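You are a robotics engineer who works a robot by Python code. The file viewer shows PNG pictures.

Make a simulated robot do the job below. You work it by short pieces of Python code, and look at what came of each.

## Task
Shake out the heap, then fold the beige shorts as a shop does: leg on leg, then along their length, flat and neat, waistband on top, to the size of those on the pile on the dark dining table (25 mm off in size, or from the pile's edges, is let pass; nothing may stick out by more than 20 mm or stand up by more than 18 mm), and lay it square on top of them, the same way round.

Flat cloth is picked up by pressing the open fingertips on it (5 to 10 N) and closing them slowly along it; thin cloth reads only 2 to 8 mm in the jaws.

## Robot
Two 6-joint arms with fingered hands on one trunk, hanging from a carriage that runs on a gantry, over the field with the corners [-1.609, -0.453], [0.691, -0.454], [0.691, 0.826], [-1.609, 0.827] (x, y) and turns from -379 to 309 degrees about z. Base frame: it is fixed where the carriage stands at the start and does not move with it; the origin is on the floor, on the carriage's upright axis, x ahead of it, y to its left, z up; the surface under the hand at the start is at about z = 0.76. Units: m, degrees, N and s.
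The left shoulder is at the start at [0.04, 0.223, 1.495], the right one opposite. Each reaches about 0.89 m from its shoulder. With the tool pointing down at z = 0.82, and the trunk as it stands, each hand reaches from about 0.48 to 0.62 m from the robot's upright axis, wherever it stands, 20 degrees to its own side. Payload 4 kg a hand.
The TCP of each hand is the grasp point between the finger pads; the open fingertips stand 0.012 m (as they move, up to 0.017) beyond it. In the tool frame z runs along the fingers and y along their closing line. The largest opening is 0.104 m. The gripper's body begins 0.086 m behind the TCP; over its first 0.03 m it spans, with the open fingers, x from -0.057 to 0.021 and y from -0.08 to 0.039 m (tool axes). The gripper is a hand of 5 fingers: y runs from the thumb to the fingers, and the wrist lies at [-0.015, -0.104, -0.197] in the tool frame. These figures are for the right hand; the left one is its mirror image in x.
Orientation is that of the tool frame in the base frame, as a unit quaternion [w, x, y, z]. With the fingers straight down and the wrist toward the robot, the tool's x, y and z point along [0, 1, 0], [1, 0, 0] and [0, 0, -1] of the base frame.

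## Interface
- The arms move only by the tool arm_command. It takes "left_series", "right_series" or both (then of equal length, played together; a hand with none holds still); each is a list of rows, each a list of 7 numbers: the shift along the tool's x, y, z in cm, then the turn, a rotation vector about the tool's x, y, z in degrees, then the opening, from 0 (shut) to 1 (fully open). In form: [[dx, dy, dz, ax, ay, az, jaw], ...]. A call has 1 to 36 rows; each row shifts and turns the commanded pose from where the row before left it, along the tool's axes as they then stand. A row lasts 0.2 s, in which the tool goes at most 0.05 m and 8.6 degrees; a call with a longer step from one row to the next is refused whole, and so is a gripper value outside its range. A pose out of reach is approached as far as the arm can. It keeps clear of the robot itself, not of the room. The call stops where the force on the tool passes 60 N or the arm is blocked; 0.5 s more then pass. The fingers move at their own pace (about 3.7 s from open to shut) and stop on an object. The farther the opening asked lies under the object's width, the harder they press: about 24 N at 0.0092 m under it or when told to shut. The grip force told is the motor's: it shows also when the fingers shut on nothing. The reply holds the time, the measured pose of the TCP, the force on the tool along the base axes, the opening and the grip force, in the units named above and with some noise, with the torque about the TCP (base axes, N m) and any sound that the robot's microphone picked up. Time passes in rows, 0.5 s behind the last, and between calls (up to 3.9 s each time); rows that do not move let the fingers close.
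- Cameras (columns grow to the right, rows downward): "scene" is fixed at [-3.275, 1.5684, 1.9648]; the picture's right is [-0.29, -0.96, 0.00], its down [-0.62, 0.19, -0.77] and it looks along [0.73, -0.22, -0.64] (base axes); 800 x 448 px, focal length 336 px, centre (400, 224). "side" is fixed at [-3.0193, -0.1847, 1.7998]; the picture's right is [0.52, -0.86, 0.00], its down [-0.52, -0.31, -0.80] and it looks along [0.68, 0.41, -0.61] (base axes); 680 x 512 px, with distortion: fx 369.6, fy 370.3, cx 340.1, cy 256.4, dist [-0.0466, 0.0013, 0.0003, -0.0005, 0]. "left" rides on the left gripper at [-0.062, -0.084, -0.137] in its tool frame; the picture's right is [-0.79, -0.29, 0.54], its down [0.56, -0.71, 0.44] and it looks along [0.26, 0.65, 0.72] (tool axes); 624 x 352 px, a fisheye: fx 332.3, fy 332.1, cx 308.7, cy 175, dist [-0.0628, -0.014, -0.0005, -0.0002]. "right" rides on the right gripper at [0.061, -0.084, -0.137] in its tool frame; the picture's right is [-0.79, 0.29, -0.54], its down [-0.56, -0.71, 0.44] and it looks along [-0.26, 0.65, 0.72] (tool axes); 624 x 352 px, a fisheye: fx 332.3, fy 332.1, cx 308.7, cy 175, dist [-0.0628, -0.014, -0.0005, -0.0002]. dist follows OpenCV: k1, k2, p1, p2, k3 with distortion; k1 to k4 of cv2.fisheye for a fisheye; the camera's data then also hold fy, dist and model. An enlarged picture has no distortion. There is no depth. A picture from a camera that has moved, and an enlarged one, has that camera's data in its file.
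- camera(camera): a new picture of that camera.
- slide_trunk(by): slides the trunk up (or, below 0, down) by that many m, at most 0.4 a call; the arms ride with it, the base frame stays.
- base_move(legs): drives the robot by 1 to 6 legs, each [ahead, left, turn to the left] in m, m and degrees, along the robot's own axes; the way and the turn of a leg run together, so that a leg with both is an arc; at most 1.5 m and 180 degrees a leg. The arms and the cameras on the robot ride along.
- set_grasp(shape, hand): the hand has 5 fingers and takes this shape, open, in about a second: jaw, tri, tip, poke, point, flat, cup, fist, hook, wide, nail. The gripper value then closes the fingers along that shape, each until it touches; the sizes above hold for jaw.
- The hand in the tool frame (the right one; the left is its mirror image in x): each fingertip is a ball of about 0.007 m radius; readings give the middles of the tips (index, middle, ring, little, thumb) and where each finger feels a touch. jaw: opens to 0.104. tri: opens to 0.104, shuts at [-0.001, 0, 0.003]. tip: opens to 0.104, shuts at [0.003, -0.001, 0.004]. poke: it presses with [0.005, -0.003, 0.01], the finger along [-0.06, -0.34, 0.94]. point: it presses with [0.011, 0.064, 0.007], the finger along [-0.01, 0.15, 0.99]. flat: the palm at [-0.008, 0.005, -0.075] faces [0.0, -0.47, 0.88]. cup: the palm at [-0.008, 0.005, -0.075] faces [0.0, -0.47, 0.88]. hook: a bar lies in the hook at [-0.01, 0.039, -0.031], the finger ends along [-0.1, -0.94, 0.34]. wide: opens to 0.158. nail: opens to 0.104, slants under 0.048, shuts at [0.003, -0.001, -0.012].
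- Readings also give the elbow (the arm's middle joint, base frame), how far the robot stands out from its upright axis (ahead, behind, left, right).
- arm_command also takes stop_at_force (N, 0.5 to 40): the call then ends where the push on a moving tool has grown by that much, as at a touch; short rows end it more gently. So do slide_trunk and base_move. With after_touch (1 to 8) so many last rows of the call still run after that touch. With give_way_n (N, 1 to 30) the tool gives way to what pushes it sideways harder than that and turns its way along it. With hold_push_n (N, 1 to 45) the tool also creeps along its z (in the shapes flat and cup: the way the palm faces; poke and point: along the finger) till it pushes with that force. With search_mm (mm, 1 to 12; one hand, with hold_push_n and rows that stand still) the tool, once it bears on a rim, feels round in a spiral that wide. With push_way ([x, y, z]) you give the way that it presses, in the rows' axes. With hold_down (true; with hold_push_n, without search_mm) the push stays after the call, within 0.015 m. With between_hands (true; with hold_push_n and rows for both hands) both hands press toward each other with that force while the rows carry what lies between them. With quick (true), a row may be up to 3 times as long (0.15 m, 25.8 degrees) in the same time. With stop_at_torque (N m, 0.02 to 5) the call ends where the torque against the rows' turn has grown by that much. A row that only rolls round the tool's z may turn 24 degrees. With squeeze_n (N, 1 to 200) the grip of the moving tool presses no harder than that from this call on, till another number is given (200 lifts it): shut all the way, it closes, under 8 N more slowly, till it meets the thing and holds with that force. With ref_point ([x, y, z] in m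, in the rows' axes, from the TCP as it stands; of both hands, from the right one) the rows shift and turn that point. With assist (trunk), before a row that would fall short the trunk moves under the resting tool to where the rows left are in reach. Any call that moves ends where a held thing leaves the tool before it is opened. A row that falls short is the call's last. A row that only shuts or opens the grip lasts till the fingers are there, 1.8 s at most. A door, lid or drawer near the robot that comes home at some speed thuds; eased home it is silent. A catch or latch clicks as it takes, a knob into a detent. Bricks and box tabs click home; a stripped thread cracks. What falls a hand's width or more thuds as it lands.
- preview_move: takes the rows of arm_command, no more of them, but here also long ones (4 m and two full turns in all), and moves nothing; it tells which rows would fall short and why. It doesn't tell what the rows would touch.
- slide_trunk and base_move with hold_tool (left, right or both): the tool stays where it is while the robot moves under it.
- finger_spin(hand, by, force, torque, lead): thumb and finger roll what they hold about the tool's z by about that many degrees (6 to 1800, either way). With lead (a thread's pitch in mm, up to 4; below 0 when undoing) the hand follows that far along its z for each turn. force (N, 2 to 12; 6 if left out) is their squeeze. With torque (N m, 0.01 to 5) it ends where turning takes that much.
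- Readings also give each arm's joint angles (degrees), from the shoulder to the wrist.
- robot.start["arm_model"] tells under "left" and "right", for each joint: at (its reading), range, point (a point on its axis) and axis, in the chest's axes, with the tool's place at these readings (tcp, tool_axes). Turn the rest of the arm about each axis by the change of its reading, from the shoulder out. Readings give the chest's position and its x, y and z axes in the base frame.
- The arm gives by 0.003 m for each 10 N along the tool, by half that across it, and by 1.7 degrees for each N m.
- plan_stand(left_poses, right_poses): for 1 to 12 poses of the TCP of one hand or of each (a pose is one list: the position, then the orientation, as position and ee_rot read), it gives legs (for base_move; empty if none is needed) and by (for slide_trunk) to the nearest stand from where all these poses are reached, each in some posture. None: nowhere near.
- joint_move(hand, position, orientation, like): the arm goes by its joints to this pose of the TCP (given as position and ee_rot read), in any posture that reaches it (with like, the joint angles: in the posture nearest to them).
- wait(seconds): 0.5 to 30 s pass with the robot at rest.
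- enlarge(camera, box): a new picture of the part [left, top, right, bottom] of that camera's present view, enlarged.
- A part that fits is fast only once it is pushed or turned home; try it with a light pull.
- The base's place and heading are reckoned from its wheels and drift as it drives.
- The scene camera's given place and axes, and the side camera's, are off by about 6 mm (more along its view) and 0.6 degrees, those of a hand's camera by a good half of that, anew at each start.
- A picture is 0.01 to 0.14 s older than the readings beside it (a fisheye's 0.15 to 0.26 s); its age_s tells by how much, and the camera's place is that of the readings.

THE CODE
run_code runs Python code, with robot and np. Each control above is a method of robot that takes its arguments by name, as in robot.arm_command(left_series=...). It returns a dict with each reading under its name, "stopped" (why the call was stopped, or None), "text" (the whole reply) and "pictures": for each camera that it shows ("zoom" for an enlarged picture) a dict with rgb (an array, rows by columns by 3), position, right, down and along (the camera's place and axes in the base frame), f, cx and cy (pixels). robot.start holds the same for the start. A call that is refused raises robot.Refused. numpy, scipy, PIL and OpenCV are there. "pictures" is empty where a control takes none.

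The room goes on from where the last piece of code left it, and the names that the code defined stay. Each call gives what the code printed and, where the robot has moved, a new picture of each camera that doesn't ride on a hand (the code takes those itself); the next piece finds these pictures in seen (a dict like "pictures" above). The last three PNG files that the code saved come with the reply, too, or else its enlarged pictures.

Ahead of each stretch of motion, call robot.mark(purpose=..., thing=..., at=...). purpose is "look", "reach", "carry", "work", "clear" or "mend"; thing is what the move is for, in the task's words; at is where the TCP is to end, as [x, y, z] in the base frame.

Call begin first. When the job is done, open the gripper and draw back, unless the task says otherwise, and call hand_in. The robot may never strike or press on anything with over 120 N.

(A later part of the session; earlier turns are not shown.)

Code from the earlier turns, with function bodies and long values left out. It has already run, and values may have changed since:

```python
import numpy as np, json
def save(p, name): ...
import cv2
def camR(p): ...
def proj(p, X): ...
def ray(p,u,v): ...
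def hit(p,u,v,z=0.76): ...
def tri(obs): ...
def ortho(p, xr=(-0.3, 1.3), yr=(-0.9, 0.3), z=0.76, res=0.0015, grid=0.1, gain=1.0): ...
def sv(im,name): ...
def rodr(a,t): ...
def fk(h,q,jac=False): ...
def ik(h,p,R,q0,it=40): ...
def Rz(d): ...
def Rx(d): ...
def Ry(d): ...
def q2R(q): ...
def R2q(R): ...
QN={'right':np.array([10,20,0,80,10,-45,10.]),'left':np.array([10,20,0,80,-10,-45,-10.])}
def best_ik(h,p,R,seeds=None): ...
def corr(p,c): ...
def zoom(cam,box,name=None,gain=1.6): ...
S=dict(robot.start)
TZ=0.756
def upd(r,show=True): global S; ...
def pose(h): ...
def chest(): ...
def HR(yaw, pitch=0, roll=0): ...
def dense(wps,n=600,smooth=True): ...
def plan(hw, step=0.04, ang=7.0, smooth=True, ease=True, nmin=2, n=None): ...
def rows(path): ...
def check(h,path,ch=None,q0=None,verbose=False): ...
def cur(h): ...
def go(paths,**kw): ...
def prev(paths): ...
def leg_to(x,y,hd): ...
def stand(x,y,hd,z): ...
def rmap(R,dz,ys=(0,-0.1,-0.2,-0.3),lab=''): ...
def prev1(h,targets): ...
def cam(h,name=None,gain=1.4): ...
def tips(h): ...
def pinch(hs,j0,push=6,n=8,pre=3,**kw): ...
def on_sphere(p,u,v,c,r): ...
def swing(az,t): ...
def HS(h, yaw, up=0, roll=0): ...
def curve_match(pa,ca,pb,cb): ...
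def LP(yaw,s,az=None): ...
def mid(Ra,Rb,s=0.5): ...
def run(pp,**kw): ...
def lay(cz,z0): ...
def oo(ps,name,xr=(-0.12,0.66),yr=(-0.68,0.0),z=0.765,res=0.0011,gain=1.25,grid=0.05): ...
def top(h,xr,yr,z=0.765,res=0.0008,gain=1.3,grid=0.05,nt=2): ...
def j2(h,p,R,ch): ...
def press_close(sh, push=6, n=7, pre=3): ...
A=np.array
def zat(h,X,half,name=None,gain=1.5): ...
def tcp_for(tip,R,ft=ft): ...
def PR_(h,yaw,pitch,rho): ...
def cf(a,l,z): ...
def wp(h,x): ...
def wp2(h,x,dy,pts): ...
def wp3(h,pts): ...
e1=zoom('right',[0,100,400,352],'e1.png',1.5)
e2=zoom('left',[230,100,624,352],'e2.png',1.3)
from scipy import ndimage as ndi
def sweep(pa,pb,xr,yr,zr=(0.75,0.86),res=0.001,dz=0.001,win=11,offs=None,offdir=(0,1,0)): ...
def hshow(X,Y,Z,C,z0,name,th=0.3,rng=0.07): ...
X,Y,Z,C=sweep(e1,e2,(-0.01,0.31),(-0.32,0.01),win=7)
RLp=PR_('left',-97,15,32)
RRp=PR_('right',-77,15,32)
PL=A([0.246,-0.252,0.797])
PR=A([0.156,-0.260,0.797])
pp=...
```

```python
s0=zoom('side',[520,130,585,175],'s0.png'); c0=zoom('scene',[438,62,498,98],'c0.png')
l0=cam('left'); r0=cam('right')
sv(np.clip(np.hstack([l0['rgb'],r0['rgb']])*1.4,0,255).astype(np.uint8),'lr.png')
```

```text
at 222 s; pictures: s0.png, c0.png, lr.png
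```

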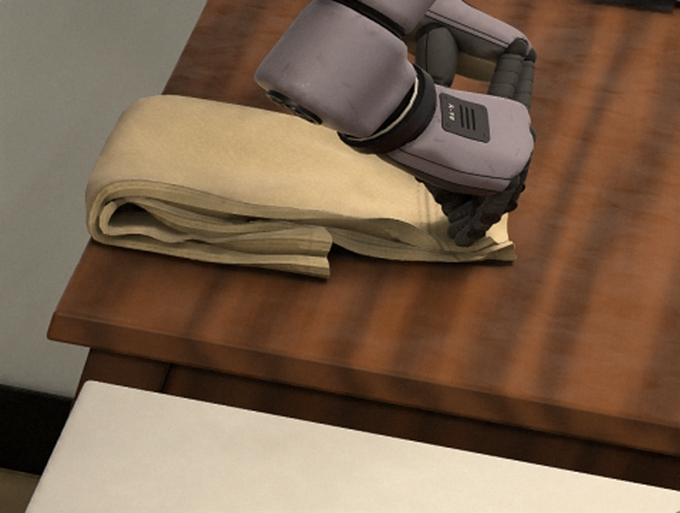

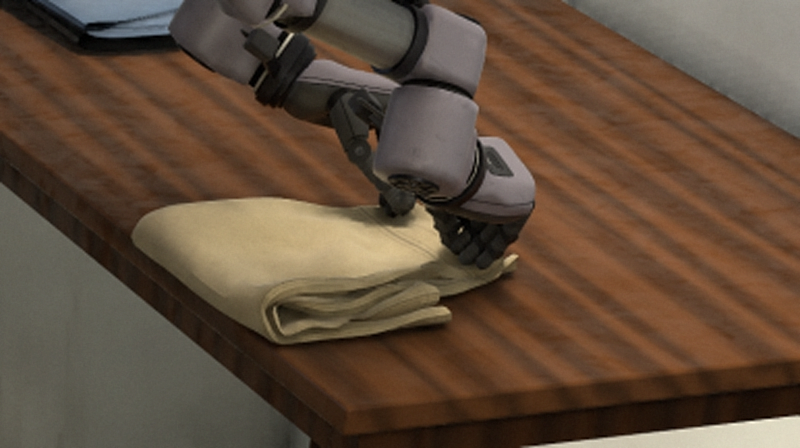

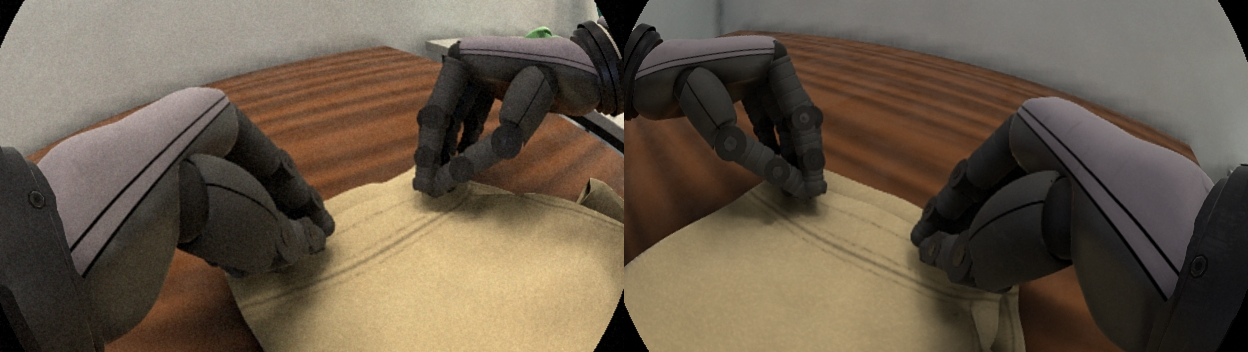

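```python
print(QN)
am=robot.start['arm_model']['right']
print(am if not isinstance(am,dict) else {k:v for k,v in am.items()})
for by in (0.37,0.45,0.52,0.6):
  for cz in (1.30,1.36,1.42):
    ch=stand(0.155,by,-87,cz)
    for pit,rho in ((50,30),(65,20),(50,15)):
        print(by,cz,pit,rho,j2('left',(0.25,-0.02,0.775),PR_('left',-88,pit,rho),ch),j2('right',(0.05,-0.027,0.775),PR_('right',-88,pit,rho),ch))
```

```text
{'right': array([ 10.,  20.,   0.,  80.,  10., -45.,  10.]), 'left': array([ 10.,  20.,   0.,  80., -10., -45., -10.])}
{'at': [-34.83, 45.57, 0.0, 121.02, 18.3, -45.38, 30.97], 'range': [[-66.0, 170.0], [-23.0, 147.0], [0.0, 0.0], [2.0, 144.0], [-164.0, 164.0], [-115.0, 115.0], [-172.0, 172.0]], 'point': [[0.04, -0.1523, 0.0], [0.04, -0.223, 0.0], [-0.0013, -0.2967, -0.0593], [-0.0728, -0.4687, -0.215], [0.0196, -0.4509, -0.2579], [0.2364, -0.4272, -0.2792], [0.2695, -0.4271, -0.3231]], 'axis': [[0.0, -1.0, 0.0], [-0.8208, 0.0, 0.5712], [0.0, 0.0, 0.0], [0.4079, -0.7, 0.5862], [0.9095, 0.368, -0.1934], [0.4125, -0.8568, 0.3094], [0.6019, 0.0014, -0.7986]], 'slides': [False, False, False, False, False, False, False], 'tcp': [0.3408, -0.412, -0.4764], 'tool_axes': [[-0.0018, 1.0, 0.0004], [1.0, 0.0018, 0.0001], [0.0001, 0.0004, -1.0]]}
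0.37 1.3 50 30 [-23, 0, 95, 125, -30, -110] [-24, 8, 94, 139, -30, -116]
0.37 1.3 65 20 [-19, -1, 78, 156, -48, -152] [-20, 5, 78, 164, -48, -153]
0.37 1.3 50 15 [-27, -6, 98, 134, -21, -132] [-27, 3, 97, 152, -21, -142]
0.37 1.36 50 30 [-16, 2, 75, 141, -40, -127] [-17, 7, 74, 148, -41, -128]
0.37 1.36 65 20 [-9, 0, 53, 161, -62, -158] None
0.37 1.36 50 15 [-19, -3, 77, 154, -32, -151] [-20, 3, 78, 161, -33, -152]
0.37 1.42 50 30 [-4, 2, 45, 150, -55, -140] [-5, 6, 46, 153, -56, -138]
0.37 1.42 65 20 None None
0.37 1.42 50 15 [-8, -14, 42, -18, 52, 6] None
0.45 1.3 50 30 [-11, -1, 87, 119, -28, -104] [-12, 7, 87, 130, -28, -107]
0.45 1.3 65 20 [-7, -1, 68, 155, -45, -151] [-9, 5, 69, 162, -46, -150]
0.45 1.3 50 15 [-15, -7, 91, 123, -17, -122] [-15, 2, 91, 139, -16, -129]
0.45 1.36 50 30 [-3, 1, 64, 138, -39, -125] [-5, 7, 64, 145, -40, -125]
0.45 1.36 65 20 [5, -1, 37, 161, -63, -159] [3, 4, 40, 164, -63, -156]
0.45 1.36 50 15 [-7, -3, 68, 152, -30, -150] [-8, -10, 60, -20, 36, 16]
0.45 1.42 50 30 None None
0.45 1.42 65 20 None None
0.45 1.42 50 15 [6, -2, 34, 163, -49, -162] [4, -9, 31, -13, 52, 8]
0.52 1.3 50 30 [1, -1, 75, 119, -28, -104] [0, 7, 76, 127, -28, -105]
0.52 1.3 65 20 [5, -1, 54, 156, -47, -152] [3, 5, 57, 161, -47, -149]
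0.52 1.3 50 15 [-3, -6, 81, 124, -16, -122] [-4, 2, 83, 133, -15, -123]
0.52 1.36 50 30 [11, 1, 46, 141, -41, -129] [9, 7, 49, 144, -42, -125]
0.52 1.36 65 20 None None
0.52 1.36 50 15 [5, -3, 54, 155, -31, -152] [4, -9, 47, -17, 36, 14]
0.52 1.42 50 30 None None
0.52 1.42 65 20 None None
0.52 1.42 50 15 None None
0.6 1.3 50 30 [17, -1, 52, 128, -32, -114] [15, 6, 55, 131, -33, -110]
0.6 1.3 65 20 None [24, 5, 25, 161, -57, -153]
0.6 1.3 50 15 [12, -4, 60, 141, -19, -137] [10, 3, 65, 140, -18, -129]
0.6 1.36 50 30 None None
0.6 1.36 65 20 None None
0.6 1.36 50 15 None [29, -7, 9, -9, 49, 9]
0.6 1.42 50 30 None None
0.6 1.42 65 20 None None
0.6 1.42 50 15 None None
at 222 s; pictures: none, as the robot has not moved
```

```python
import itertools,time
TH=2.8
ux=Rz(TH)@A([1,0,0.]); uy=Rz(TH)@A([0,1,0.])
PF=A([0.9965,-0.194,0.785])   # middle of the pile's fold edge
def laypath(h,rho,pf=50,sep=0.10):
    sg=1 if h=='left' else -1
    out=[]
    for dy,dz,pit in ((-0.27,0.30,15),(-0.22,0.22,22),(-0.13,0.13,35),(-0.03,0.025,pf)):
        out.append((PF+sg*sep*ux+dy*uy+A([0,0,dz]),PR_(h,-90+TH,pit,rho),0))
    return out
def score(h,path,ch,q0):
    c,Rc=ch; q=A(q0,float); s=99; qs=[]
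    for p,R,_ in path:
        q,e,mg=ik(h,Rc.T@(p-c),Rc.T@R,q,it=50)
        if e>1e-3: return -99,qs
        s=min(s,q[1]+10,(q[3]-15)*0.6,mg*0.7,(abs(q[5])-8)); qs.append(np.round(q).astype(int).tolist())
    return s,qs
t0=time.time(); res=[]
for by,hd,cz in itertools.product((0.0,0.08,0.16,0.24),(-25,-35,-45,-55),(1.30,1.37)):
    ch=stand(0.69,by,hd,cz)
    bl=max(((score('left',laypath('left',r),ch,QN['left'])[0],r) for r in (0,15,30)))
    br=max(((score('right',laypath('right',r),ch,QN['right'])[0],r) for r in (25,40,55)))
    res.append((round(min(bl[0],br[0]),1),by,hd,cz,np.round(bl,1).tolist(),np.round(br,1).tolist()))
res.sort(reverse=True)
for r in res[:14]: print(r)
print(time.time()-t0)
```

```text
(np.float64(-8.8), 0.16, -55, 1.3, [0.1, 30.0], [-8.8, 55.0])
(np.float64(-12.3), 0.08, -55, 1.37, [3.0, 30.0], [-12.3, 55.0])
(-99, 0.24, -25, 1.37, [-99, 30], [8.8, 25.0])
(-99, 0.24, -25, 1.3, [-99, 30], [-99, 55])
(-99, 0.24, -35, 1.37, [-99, 30], [6.8, 25.0])
(-99, 0.24, -35, 1.3, [-99, 30], [7.2, 25.0])
(-99, 0.24, -45, 1.37, [-99, 30], [3.7, 25.0])
(-99, 0.24, -45, 1.3, [-99, 30], [-1.3, 25.0])
(-99, 0.24, -55, 1.37, [-99, 30], [-99, 55])
(-99, 0.24, -55, 1.3, [-99, 30], [0.8, 55.0])
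(-99, 0.16, -25, 1.37, [-99, 30], [3.9, 25.0])
(-99, 0.16, -25, 1.3, [-99, 30], [1.5, 25.0])
(-99, 0.16, -35, 1.37, [-99, 30], [1.0, 25.0])
(-99, 0.16, -35, 1.3, [-99, 30], [-2.9, 25.0])
3.0529112815856934
at 222 s; pictures: none, as the robot has not moved
```

```python
def allik(h,p,R,ch):
    c,Rc=ch; sg=1 if h=='right' else -1; out=[]
    for s in ([10,20,0,80,10*sg,-45,10*sg],[0,10,0,80,100*sg,-40,-90*sg],[0,10,0,80,-100*sg,-40,90*sg],[0,10,0,80,0,40,0],[0,10,0,80,-60*sg,50,60*sg],[0,10,0,80,60*sg,50,-60*sg]):
        q,e,mg=ik(h,Rc.T@(A(p)-c),Rc.T@R,A(s,float),it=80)
        if e<1e-3:
            qq=np.round(q[[0,1,3,4,5,6]]).astype(int).tolist()
            if not any(np.abs(A(qq)-A(o)).max()<3 for o in out): out.append(qq)
    return out
for by,hd,cz in ((0.24,-45,1.33),(0.16,-45,1.33),(0.16,-30,1.33)):
    ch=stand(0.69,by,hd,cz); print(by,hd,cz)
    for h,rho in (('left',15),('right',30)):
        for p,R,_ in laypath(h,rho): print('  ',h,np.round(p,2),allik(h,p,R,ch))
```

```text
0.24 -45 1.33
   left [ 1.11 -0.46  1.08] []
   left [ 1.11 -0.41  1.01] []
   left [ 1.1  -0.32  0.92] [[43, -17, 43, 56, -44, -63], [49, -13, 10, -89, 38, 76]]
   left [ 1.1  -0.22  0.81] []
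   right [ 0.91 -0.47  1.08] [[27, 9, 101, -5, -70, 48]]
   right [ 0.91 -0.42  1.01] [[12, 1, 102, -18, -51, 50]]
   right [ 0.9  -0.33  0.92] [[-6, -6, 92, -69, -20, 91], [-7, 8, 110, 149, 33, -115]]
   right [ 0.9  -0.23  0.81] [[-13, -4, 72, -150, -37, 169], [-14, -18, 85, 29, 28, -26]]
0.16 -45 1.33
   left [ 1.11 -0.46  1.08] []
   left [ 1.11 -0.41  1.01] [[49, -22, 51, 29, -58, -34], [51, -12, 34, -133, 50, 127]]
   left [ 1.1  -0.32  0.92] [[26, -15, 72, 49, -56, -54], [28, -8, 50, -109, 48, 101]]
   left [ 1.1  -0.22  0.81] [[16, -1, 61, 96, -54, -95], [19, -3, 33, -69, 58, 56]]
   right [ 0.91 -0.47  1.08] [[20, -2, 114, -14, -75, 44]]
   right [ 0.91 -0.42  1.01] [[4, -12, 113, -26, -52, 43]]
   right [ 0.9  -0.33  0.92] [[-16, -15, 98, -86, -16, 99], [-17, -4, 118, 142, 29, -121]]
   right [ 0.9  -0.23  0.81] [[-21, -12, 76, -158, -41, 170]]
0.16 -30 1.33
   left [ 1.11 -0.46  1.08] []
   left [ 1.11 -0.41  1.01] []
   left [ 1.1  -0.32  0.92] [[42, -20, 20, -106, 46, 84]]
   left [ 1.1  -0.22  0.81] [[36, -11, 25, 94, -61, -112]]
   right [ 0.91 -0.47  1.08] [[0, 34, 127, -4, -78, 78]]
   right [ 0.91 -0.42  1.01] [[-10, 14, 122, -27, -59, 74]]
   right [ 0.9  -0.33  0.92] [[-24, -2, 106, -81, -32, 110], [-25, 11, 127, 130, 46, -95]]
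   right [ 0.9  -0.23  0.81] [[-25, -6, 78, -139, -50, 162], [-27, -21, 94, 37, 39, -32]]
at 222 s; pictures: none, as the robot has not moved
```

```python
def laypath(h,rho,p0=35,pf=50,sep=0.10,dyaw=0):
    sg=1 if h=='left' else -1
    out=[]
    for dy,dz,f in ((-0.25,0.28,0),(-0.20,0.20,0.2),(-0.12,0.115,0.6),(-0.03,0.025,1)):
        out.append((PF+sg*sep*ux+dy*uy+A([0,0,dz]),PR_(h,-90+TH+dyaw,p0+(pf-p0)*f,rho),0))
    return out
def score(h,path,ch,q0):
    c,Rc=ch; q=A(q0,float); s=99; qs=[]
    for p,R,_ in path:
        q,e,mg=ik(h,Rc.T@(p-c),Rc.T@R,q,it=40)
        if e>1e-3: return -99,qs
        lim=-10 if q[0]<15 else max(-22,-10-(q[0]-15)*0.5)
        s=min(s,q[1]-lim,(q[3]-15)*0.6,mg*0.9,(abs(q[5])-8)); qs.append(np.round(q[[0,1,3,4,5,6]]).astype(int).tolist())
    return s,qs
t0=time.time(); res=[]
for by,hd,cz in itertools.product((0.10,0.16,0.22,0.28),(-42,-48,-54,-60),(1.30,1.36)):
    ch=stand(0.69,by,hd,cz)
    bl=max(((score('left',laypath('left',r,p0,45,0.085),ch,[30,-10,0,70,30,-50,-30])[0],r,p0) for r in (15,30,45) for p0 in (20,40)))
    br=max(((score('right',laypath('right',r,p0,45,0.105),ch,[10,0,0,100,0,-60,40])[0],r,p0) for r in (30,45,60,75) for p0 in (20,40)))
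    res.append((float(round(min(bl[0],br[0]),1)),by,hd,cz,np.round(bl,1).tolist(),np.round(br,1).tolist()))
res.sort(reverse=True)
for r in res[:16]: print(r)
print(time.time()-t0)
```

```text
(10.5, 0.22, -60, 1.3, [16.8, 30.0, 40.0], [10.5, 75.0, 40.0])
(10.2, 0.28, -60, 1.3, [10.2, 15.0, 40.0], [13.6, 75.0, 40.0])
(9.1, 0.16, -54, 1.3, [13.8, 45.0, 40.0], [9.1, 75.0, 20.0])
(7.9, 0.22, -60, 1.36, [12.1, 15.0, 40.0], [7.9, 60.0, 40.0])
(7.9, 0.16, -60, 1.36, [19.3, 30.0, 40.0], [7.9, 75.0, 40.0])
(6.9, 0.16, -60, 1.3, [22.9, 45.0, 40.0], [6.9, 75.0, 40.0])
(6.6, 0.1, -54, 1.36, [14.3, 30.0, 40.0], [6.6, 75.0, 40.0])
(6.1, 0.1, -54, 1.3, [19.6, 45.0, 40.0], [6.1, 75.0, 40.0])
(6.0, 0.22, -54, 1.3, [6.0, 30.0, 40.0], [7.2, 75.0, 40.0])
(5.1, 0.16, -54, 1.36, [13.8, 30.0, 40.0], [5.1, 75.0, 40.0])
(4.7, 0.1, -60, 1.36, [18.9, 30.0, 40.0], [4.7, 75.0, 40.0])
(4.1, 0.22, -54, 1.36, [7.3, 15.0, 40.0], [4.1, 75.0, 20.0])
(2.4, 0.1, -48, 1.3, [13.7, 45.0, 40.0], [2.4, 75.0, 20.0])
(2.1, 0.1, -60, 1.3, [26.3, 45.0, 40.0], [2.1, 75.0, 40.0])
(1.0, 0.22, -48, 1.3, [1.0, 15.0, 40.0], [1.2, 30.0, 40.0])
(-2.1, 0.16, -42, 1.3, [2.8, 30.0, 40.0], [-2.1, 30.0, 40.0])
6.477322816848755
at 222 s; pictures: none, as the robot has not moved
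```

```python
def laypath(h,rho,p0=35,pf=50,sep=0.10,dyaw=0):
    sg=1 if h=='left' else -1
    out=[]
    for dy,dz,f in ((-0.25,0.28,0),(-0.20,0.20,0.2),(-0.125,0.115,0.6),(-0.035,0.035,1)):
        out.append((PF+sg*sep*ux+dy*uy+A([0,0,dz]),PR_(h,-90+TH+dyaw,p0+(pf-p0)*f,rho),0))
    return out
t0=time.time(); res=[]
for by,hd,cz in itertools.product((0.18,0.24,0.30),(-45,-52,-58,-65),(1.22,1.28,1.34)):
    ch=stand(0.69,by,hd,cz)
    bl=max(((score('left',laypath('left',r,p0,pf,0.085,dw),ch,[30,-10,0,70,30,-50,-30])[0],r,p0,pf,dw) for r in (15,30) for p0,pf in ((25,35),(40,40)) for dw in (0,10)))
    br=max(((score('right',laypath('right',r,p0,pf,0.105,dw),ch,[10,0,0,100,0,-60,40])[0],r,p0,pf,dw) for r in (30,45) for p0,pf in ((25,30),(40,40),(15,20)) for dw in (0,10)))
    res.append((float(round(min(bl[0],br[0]),1)),by,hd,cz,np.round(bl,1).tolist(),np.round(br,1).tolist()))
res.sort(reverse=True)
for r in res[:16]: print(r)
print(time.time()-t0)
```

```text
(4.1, 0.24, -58, 1.34, [12.1, 30.0, 40.0, 40.0, 10.0], [4.1, 45.0, 40.0, 40.0, 10.0])
(3.8, 0.3, -65, 1.34, [10.4, 15.0, 40.0, 40.0, 10.0], [3.8, 45.0, 40.0, 40.0, 10.0])
(2.7, 0.24, -52, 1.34, [2.7, 15.0, 40.0, 40.0, 0.0], [3.3, 45.0, 40.0, 40.0, 10.0])
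(2.4, 0.18, -52, 1.34, [11.4, 30.0, 40.0, 40.0, 0.0], [2.4, 45.0, 40.0, 40.0, 10.0])
(2.3, 0.24, -52, 1.28, [6.1, 30.0, 40.0, 40.0, 10.0], [2.3, 45.0, 40.0, 40.0, 10.0])
(1.7, 0.3, -58, 1.28, [1.7, 15.0, 40.0, 40.0, 10.0], [3.6, 45.0, 40.0, 40.0, 10.0])
(0.0, 0.18, -45, 1.34, [1.9, 30.0, 40.0, 40.0, 10.0], [0.0, 30.0, 40.0, 40.0, 0.0])
(-1.5, 0.3, -58, 1.22, [-0.4, 15.0, 40.0, 40.0, 10.0], [-1.5, 45.0, 40.0, 40.0, 10.0])
(-1.5, 0.24, -65, 1.34, [17.9, 30.0, 40.0, 40.0, 10.0], [-1.5, 45.0, 40.0, 40.0, 10.0])
(-1.9, 0.3, -65, 1.28, [13.6, 15.0, 40.0, 40.0, 0.0], [-1.9, 45.0, 40.0, 40.0, 10.0])
(-1.9, 0.18, -58, 1.34, [16.5, 30.0, 40.0, 40.0, 0.0], [-1.9, 45.0, 40.0, 40.0, 10.0])
(-2.1, 0.24, -58, 1.28, [10.7, 30.0, 40.0, 40.0, 10.0], [-2.1, 45.0, 40.0, 40.0, 10.0])
(-3.1, 0.18, -45, 1.28, [4.7, 30.0, 40.0, 40.0, 0.0], [-3.1, 45.0, 40.0, 40.0, 10.0])
(-3.2, 0.18, -52, 1.28, [10.2, 30.0, 40.0, 40.0, 0.0], [-3.2, 45.0, 40.0, 40.0, 10.0])
(-4.3, 0.24, -52, 1.22, [4.6, 30.0, 40.0, 40.0, 10.0], [-4.3, 45.0, 40.0, 40.0, 10.0])
(-7.1, 0.18, -65, 1.34, [22.6, 30.0, 40.0, 40.0, 0.0], [-7.1, 45.0, 40.0, 40.0, 10.0])
8.882322311401367
at 222 s; pictures: none, as the robot has not moved
```

```python
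t0=time.time(); res=[]
for by,hd,cz in itertools.product((0.16,0.20,0.24,0.28),(-50,-55,-60),(1.34,1.38,1.42)):
    ch=stand(0.69,by,hd,cz)
    bl=max(((score('left',laypath('left',r,p0,pf,0.085,dw),ch,[30,-10,0,70,30,-50,-30])[0],r,p0,pf,dw) for r in (10,25) for p0,pf in ((40,30),(40,40)) for dw in (0,8)))
    br=max(((score('right',laypath('right',r,p0,pf,0.105,dw),ch,[10,0,0,100,0,-60,40])[0],r,p0,pf,dw) for r in (35,45) for p0,pf in ((40,30),(40,40),(45,50)) for dw in (0,8)))
    res.append((float(round(min(bl[0],br[0]),1)),by,hd,cz,np.round(bl,1).tolist(),np.round(br,1).tolist()))
res.sort(reverse=True)
for r in res[:10]: print(r)
for r in res[:3]:
    _,by,hd,cz,bl,br=r; ch=stand(0.69,by,hd,cz)
    print(score('left',laypath('left',*bl[1:4],0.085,bl[4]),ch,[30,-10,0,70,30,-50,-30]))
    print(score('right',laypath('right',*br[1:4],0.105,br[4]),ch,[10,0,0,100,0,-60,40]))
```

```text
(8.0, 0.28, -60, 1.34, [8.4, 10.0, 40.0, 40.0, 0.0], [8.0, 45.0, 45.0, 50.0, 8.0])
(7.3, 0.24, -60, 1.42, [11.8, 10.0, 40.0, 40.0, 0.0], [7.3, 45.0, 40.0, 40.0, 8.0])
(7.1, 0.24, -60, 1.38, [13.5, 25.0, 40.0, 40.0, 8.0], [7.1, 45.0, 45.0, 50.0, 8.0])
(6.7, 0.28, -60, 1.38, [6.7, 10.0, 40.0, 40.0, 8.0], [7.0, 45.0, 40.0, 40.0, 8.0])
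(4.6, 0.24, -60, 1.34, [13.4, 25.0, 40.0, 40.0, 0.0], [4.6, 45.0, 45.0, 50.0, 8.0])
(4.4, 0.24, -55, 1.34, [8.7, 25.0, 40.0, 40.0, 8.0], [4.4, 45.0, 40.0, 40.0, 8.0])
(3.6, 0.2, -60, 1.42, [15.5, 25.0, 40.0, 30.0, 0.0], [3.6, 45.0, 40.0, 40.0, 8.0])
(3.2, 0.2, -60, 1.38, [16.7, 25.0, 40.0, 40.0, 0.0], [3.2, 45.0, 45.0, 50.0, 8.0])
(2.9, 0.2, -55, 1.34, [11.7, 25.0, 40.0, 40.0, 0.0], [2.9, 45.0, 45.0, 50.0, 8.0])
(2.5, 0.2, -55, 1.38, [12.8, 25.0, 40.0, 40.0, 0.0], [2.5, 45.0, 40.0, 40.0, 8.0])
(np.float64(8.443231991968206), [[63, -12, 29, 53, -29, -53], [47, -10, 46, 53, -32, -55], [32, -7, 58, 61, -34, -62], [19, -1, 65, 76, -35, -75]])
(np.float64(8.021380193414135), [[26, -1, 84, 40, -24, -8], [17, -2, 85, 58, -18, -28], [7, 1, 82, 107, -16, -78], [1, 0, 66, 150, -32, -125]])
(np.float64(11.80085027376303), [[51, -10, 39, 58, -30, -59], [41, -7, 43, 69, -31, -71], [30, -2, 47, 85, -33, -87], [23, 4, 42, 106, -38, -108]])
(np.float64(7.307164914745785), [[19, -3, 83, 44, -21, -12], [12, -3, 80, 67, -16, -37], [6, 0, 71, 123, -18, -92], [4, -2, 50, 154, -36, -128]])
(np.float64(13.462989491564834), [[52, -8, 42, 62, -36, -49], [41, -5, 48, 70, -37, -58], [30, -1, 53, 83, -38, -70], [20, 5, 52, 100, -42, -87]])
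(np.float64(7.0882237469381435), [[19, -3, 88, 43, -21, -13], [11, -3, 86, 69, -16, -41], [4, 1, 75, 133, -21, -104], [1, -2, 55, 156, -41, -135]])
at 222 s; pictures: none, as the robot has not moved
```

```python
robot.mark(purpose='work',thing='beige shorts: press on the waistband to trim the folded length',at=[0.247,-0.253,0.783])
r=upd(robot.slide_trunk(by=-0.035,hold_tool='both'))
pp={}
for h,dz in (('left',-0.009),('right',-0.008)):
    p,R,j=cur(h); pp[h]=[(p+A([0,0,dz*k/4]),R,0) for k in range(5)]
r=run(pp,stop_at_force=6)
for h in ('left','right'): print(tips(h).round(3))
```

```text
t 224.2 stopped None base [0.1551, 0.3716, -85.7] chest [0.1547, 0.3696, 1.3893]
  left [0.2468, -0.2525, 0.7914] F [0.2, -0.5, 0.0] w 0.0 g 23.7 q [42.6, -3.9, 0.0, 15.8, 81.0, -30.9, -66.8] el [0.376, 0.091, 1.157]
  right [0.1558, -0.2602, 0.7888] F [-0.8, 0.0, 1.0] w 0.0 g 23.8 q [34.9, -5.6, 0.0, 30.2, 67.3, -29.2, -51.6] el [-0.015, 0.095, 1.126]
NOT RUN: left hand would fall short: row 3 (row 3: the arm is stretched; short by 0.004 m and 0.0 degrees; the last pose is in reach with the trunk moved by -0.1 m; with assist the robot looks for a place from which the rows are in reach)
right hand would fall short: row 4 (row 4: the arm is stretched; short by 0.004 m and 0.0 degrees; the last pose is in reach with the trunk moved by -0.1 m; with assist the robot looks for a place from which the rows are in reach)
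left fingertips at the last pose, as now bent (base frame): [[0.239, -0.257, 0.784], [0.253, -0.26, 0.775], [0.269, -0.259, 0.769], [0.289, -0.262, 0.771], [0.247, -0.255, 0.782]]
right fingertips at the last pose, as now bent (base frame): [[0.164, -0.264, 0.782], [0.151, -0.267, 0.773], [0.135, -0.268, 0.767], [0.115, -0.274, 0.769], [0.156, -0.26, 0.779]]
[[ 0.239 -0.257  0.793]
 [ 0.252 -0.26   0.784]
 [ 0.268 -0.259  0.778]
 [ 0.288 -0.262  0.78 ]
 [ 0.247 -0.255  0.791]]
[[ 0.165 -0.265  0.791]
 [ 0.151 -0.267  0.781]
 [ 0.135 -0.268  0.776]
 [ 0.114 -0.274  0.777]
 [ 0.156 -0.26   0.787]]
at 224 s; pictures: scene, side
```

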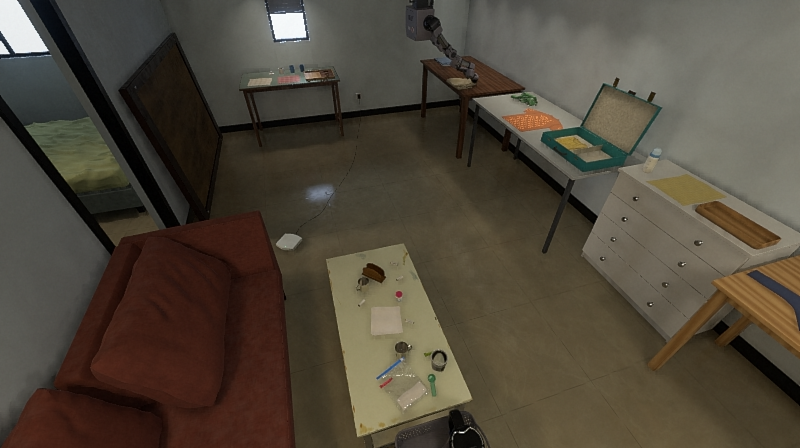

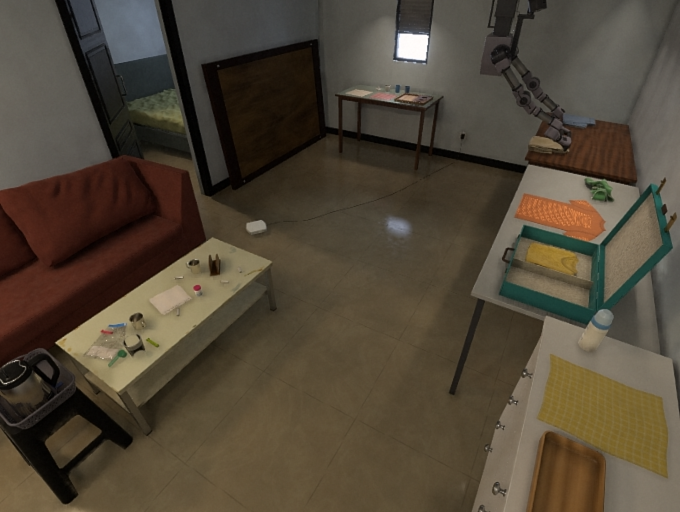

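```python
print(S['text'])
```

```text
time: 224.2
left_position: [0.2468, -0.2525, 0.7914]
left_ee_rot: [0.112, 0.948, -0.093, -0.282]
left_contact_force: [0.2, -0.5, 0.0]
left_moment: [0.03, 0.01, -0.06]
left_gripper_width: 0.0
left_grasp_force: 23.7
left_shape: jaw
left_fingertips: [[-0.0063, 0.0055, 0.004], [0.0097, 0.0048, 0.0042], [0.0261, -0.0002, -0.0001], [0.0422, 0.0014, -0.0118], [0.0008, 0.0024, 0.0003]]
left_joint angles: [42.6, -3.9, 0.0, 15.8, 81.0, -30.9, -66.8]
left_elbow: [0.376, 0.091, 1.157]
left hand out of reach, approached as far as the arm can: row 1
right_position: [0.1558, -0.2602, 0.7888]
right_ee_rot: [0.095, 0.943, 0.144, 0.284]
right_contact_force: [-0.8, 0.0, 1.0]
right_moment: [0.03, 0.01, 0.09]
right_gripper_width: 0.0
right_grasp_force: 23.8
right_shape: jaw
right_fingertips: [[0.0069, 0.0066, 0.004], [-0.0103, 0.0031, 0.0043], [-0.0257, -0.0004, -0.0009], [-0.0432, 0.001, -0.0126], [-0.0009, -0.0003, 0.0012]]
right_joint angles: [34.9, -5.6, 0.0, 30.2, 67.3, -29.2, -51.6]
right_elbow: [-0.015, 0.095, 1.126]
trunk travel left (down, up): [-0.562, 0.238]
robot x, y, heading: [0.1551, 0.3716, -85.7]
stands out: [0.67, 0.09, 0.28, 0.28]
chest position: [0.1547, 0.3696, 1.3893]
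chest axes: [[0.0752, -0.9972, 0.0], [0.9972, 0.0752, 0.0], [0.0, 0.0, 1.0]]
stops so far: 1
at 224 s; pictures: none, as the robot has not moved
```

```python
r=upd(robot.slide_trunk(by=-0.008,stop_at_force=6))
for h in ('left','right'): print(tips(h).round(3))
print([l for l in r['text'].split('\n') if 'touch' in l or 'reach' in l or 'stop' in l])
```

```text
t 227.4 stopped the force on the tool changed by as much as was asked; the commanded pose is now the measured one base [0.155, 0.3716, -85.7] chest [0.1546, 0.3695, 1.3847]
  left [0.2471, -0.2525, 0.7868] F [-0.1, -1.2, 1.5] w 0.0 g 24.1 q [43.0, -3.8, 0.0, 15.1, 81.5, -30.9, -67.5] el [0.377, 0.089, 1.154]
  right [0.1564, -0.2625, 0.7861] F [-0.8, 0.4, 3.5] w 0.0 g 23.9 q [35.3, -5.7, 0.0, 30.0, 67.2, -29.1, -51.5] el [-0.014, 0.094, 1.123]
[[ 0.239 -0.257  0.788]
 [ 0.252 -0.26   0.78 ]
 [ 0.269 -0.259  0.773]
 [ 0.288 -0.262  0.775]
 [ 0.247 -0.255  0.787]]
[[ 0.166 -0.267  0.788]
 [ 0.151 -0.269  0.778]
 [ 0.134 -0.269  0.773]
 [ 0.115 -0.276  0.775]
 [ 0.156 -0.263  0.785]]
['stops so far: 1', 'stopped: the force on the tool changed by as much as was asked; the commanded pose is now the measured one']
at 227 s; pictures: scene, side
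```

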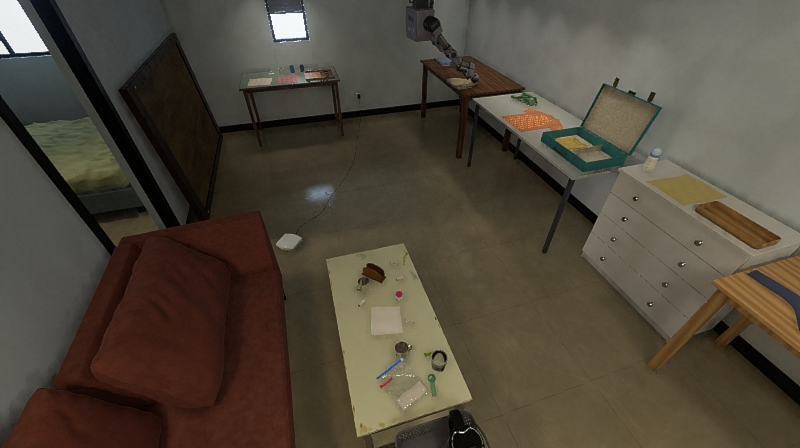

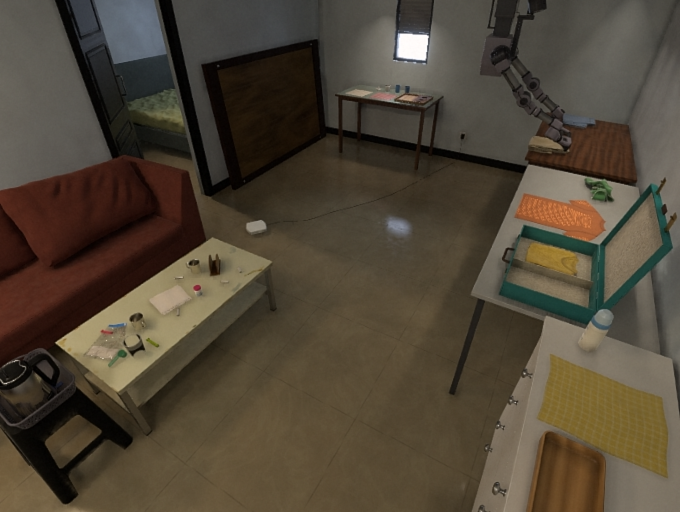

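```python
robot.mark(purpose='work',thing='beige shorts: slide the waistband flap toward the fold to trim the length',at=[0.247,-0.226,0.785])
pp={}
for h,dz in (('left',-0.0024),('right',-0.0016)):
    p,R,j=cur(h); pp[h]=[(p,R,0)]+[(p+A([0,dy,dz*f]),R,0) for dy,f in ((0.002,0.6),(0.005,1),(0.010,1),(0.015,1))]
r=run(pp)
s1=zoom('side',[520,130,585,175]); c1=zoom('scene',[438,62,498,98])
sv(np.clip(np.hstack([s0['rgb'],s1['rgb']])*1.6,0,255).astype(np.uint8),'s1.png')
```

```text
t 228.7 stopped None base [0.1551, 0.3716, -85.7] chest [0.1546, 0.3689, 1.3847]
  left [0.2473, -0.2405, 0.7858] F [0.1, -1.8, 3.2] w 0.0 g 24.1 q [48.2, -2.5, 0.0, 2.4, 94.7, -31.8, -82.4] el [0.386, 0.07, 1.178]
  right [0.156, -0.2494, 0.7863] F [-1.0, -1.4, 3.3] w 0.0 g 24.1 q [28.7, -6.6, 0.0, 41.0, 58.8, -30.8, -43.2] el [-0.011, 0.126, 1.1]
at 229 s; pictures: scene, side, s1.png
```

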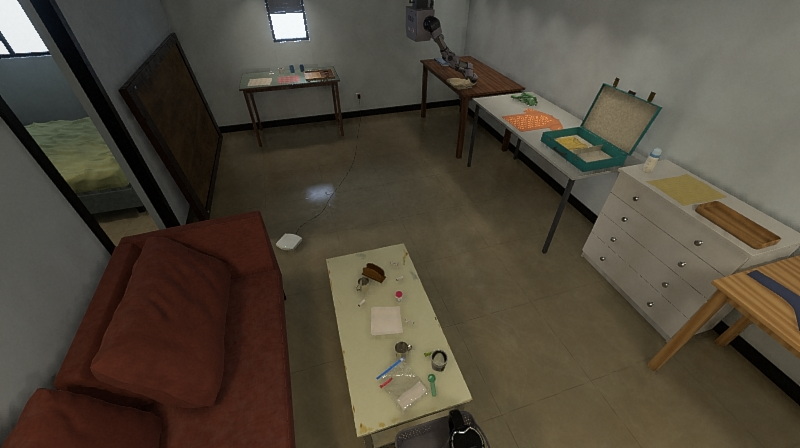

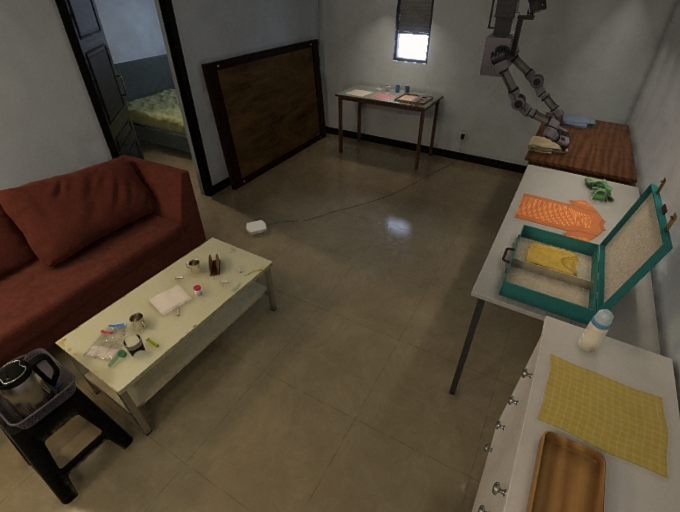

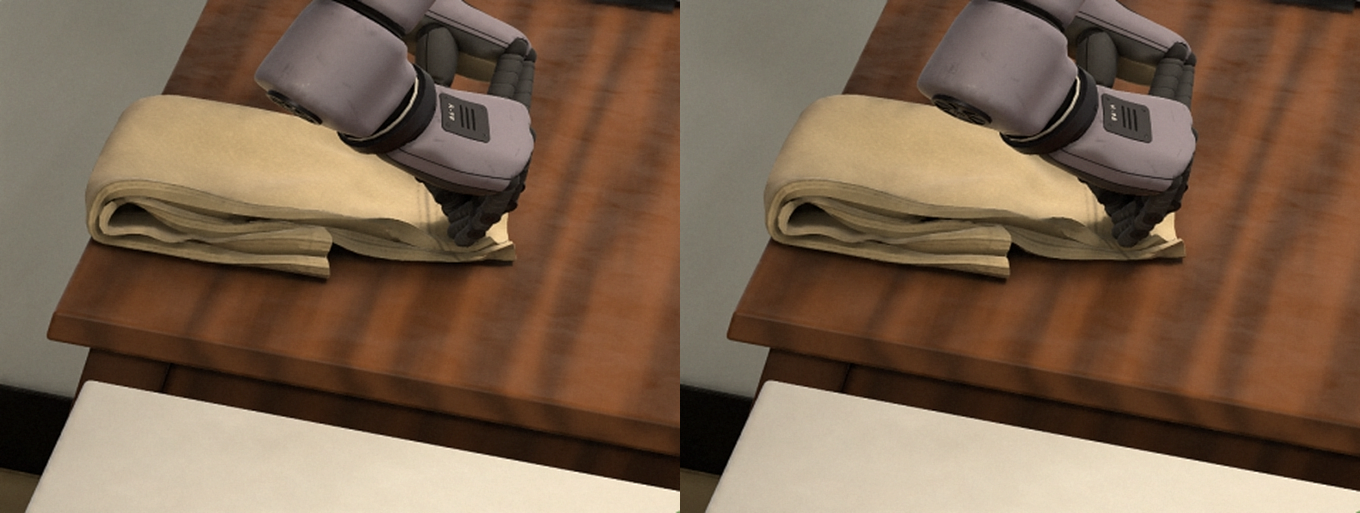

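```python
print(S['text'][:1500])
pp={}
for h,dz in (('left',-0.002),('right',-0.002)):
    p,R,j=cur(h); pp[h]=[(p,R,0)]+[(p+A([0,dy,dz*f]),R,0) for dy,f in ((0.004,0.3),(0.009,0.3),(0.014,0.3),(0.018,0.3))]
print(robot.preview_move(**{h+'_series':rows(p) for h,p in pp.items()})['text'])
sv(cv2.resize(np.clip(np.vstack([s0['rgb'][70:300,60:540],s1['rgb'][70:300,60:540]])*1.6,0,255).astype(np.uint8),None,fx=2,fy=2,interpolation=cv2.INTER_CUBIC),'s1.png')
l1=cam('left'); r1=cam('right')
sv(np.clip(np.vstack([np.hstack([l0['rgb'],r0['rgb']]),np.hstack([l1['rgb'],r1['rgb']])])*1.4,0,255).astype(np.uint8),'lr.png')
```

```text
time: 228.7
left_position: [0.2473, -0.2405, 0.7858]
left_ee_rot: [0.114, 0.949, -0.093, -0.28]
left_contact_force: [0.1, -1.8, 3.2]
left_moment: [0.0, -0.08, -0.08]
left_gripper_width: 0.0
left_grasp_force: 24.1
left_shape: jaw
left_fingertips: [[-0.0063, 0.0055, 0.004], [0.0097, 0.0048, 0.0042], [0.0258, -0.0005, 0.0005], [0.0422, 0.0014, -0.0118], [0.0008, 0.0024, 0.0003]]
left_joint angles: [48.2, -2.5, 0.0, 2.4, 94.7, -31.8, -82.4]
left_elbow: [0.386, 0.07, 1.178]
right_position: [0.156, -0.2494, 0.7863]
right_ee_rot: [0.097, 0.943, 0.144, 0.283]
right_contact_force: [-1.0, -1.4, 3.3]
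right_moment: [0.0, 0.03, 0.14]
right_gripper_width: 0.0
right_grasp_force: 24.1
right_shape: jaw
right_fingertips: [[0.0069, 0.0066, 0.004], [-0.0103, 0.0031, 0.0043], [-0.026, 0.0013, 0.0005], [-0.0432, 0.001, -0.0126], [-0.0009, -0.0003, 0.0012]]
right_joint angles: [28.7, -6.6, 0.0, 41.0, 58.8, -30.8, -43.2]
right_elbow: [-0.011, 0.126, 1.1]
left joints allow a turn about the tool's z of: [10.0, 0.0]
right joints allow a turn about the tool's z of: [10.0, 0.0]
trunk travel left (down, up): [-0.558, 0.242]
robot x, y, heading: [0.1551, 0.3716, -85.7]
stands out: [0.66, 0.09, 0.28, 0.28]
chest position: [0.1546, 0.3689, 1.3847]
chest axes: [[0.0752, -0.9972, 0.0009], [0.9972, 0.0752, -0.0001], [0.0, 0.0009, 1.0]]
stops so far: 1
left hand would fall short: row 1, 2, 3 (row 1: joint 3 at its end (1 is at the shoulder); short by 0.004 m and 0.0 degrees; another posture of the arm reaches the last pose; with assist the robot looks for a place from which the rows are in reach)
left fingertips at the last pose, as now bent (base frame): [[0.239, -0.224, 0.786], [0.253, -0.227, 0.777], [0.269, -0.223, 0.771], [0.289, -0.228, 0.772], [0.247, -0.221, 0.783]]
right fingertips at the last pose, as now bent (base frame): [[0.164, -0.233, 0.785], [0.151, -0.235, 0.776], [0.136, -0.238, 0.77], [0.115, -0.242, 0.771], [0.156, -0.229, 0.782]]
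at 231 s; pictures: scene, side, s1.png, lr.png
```

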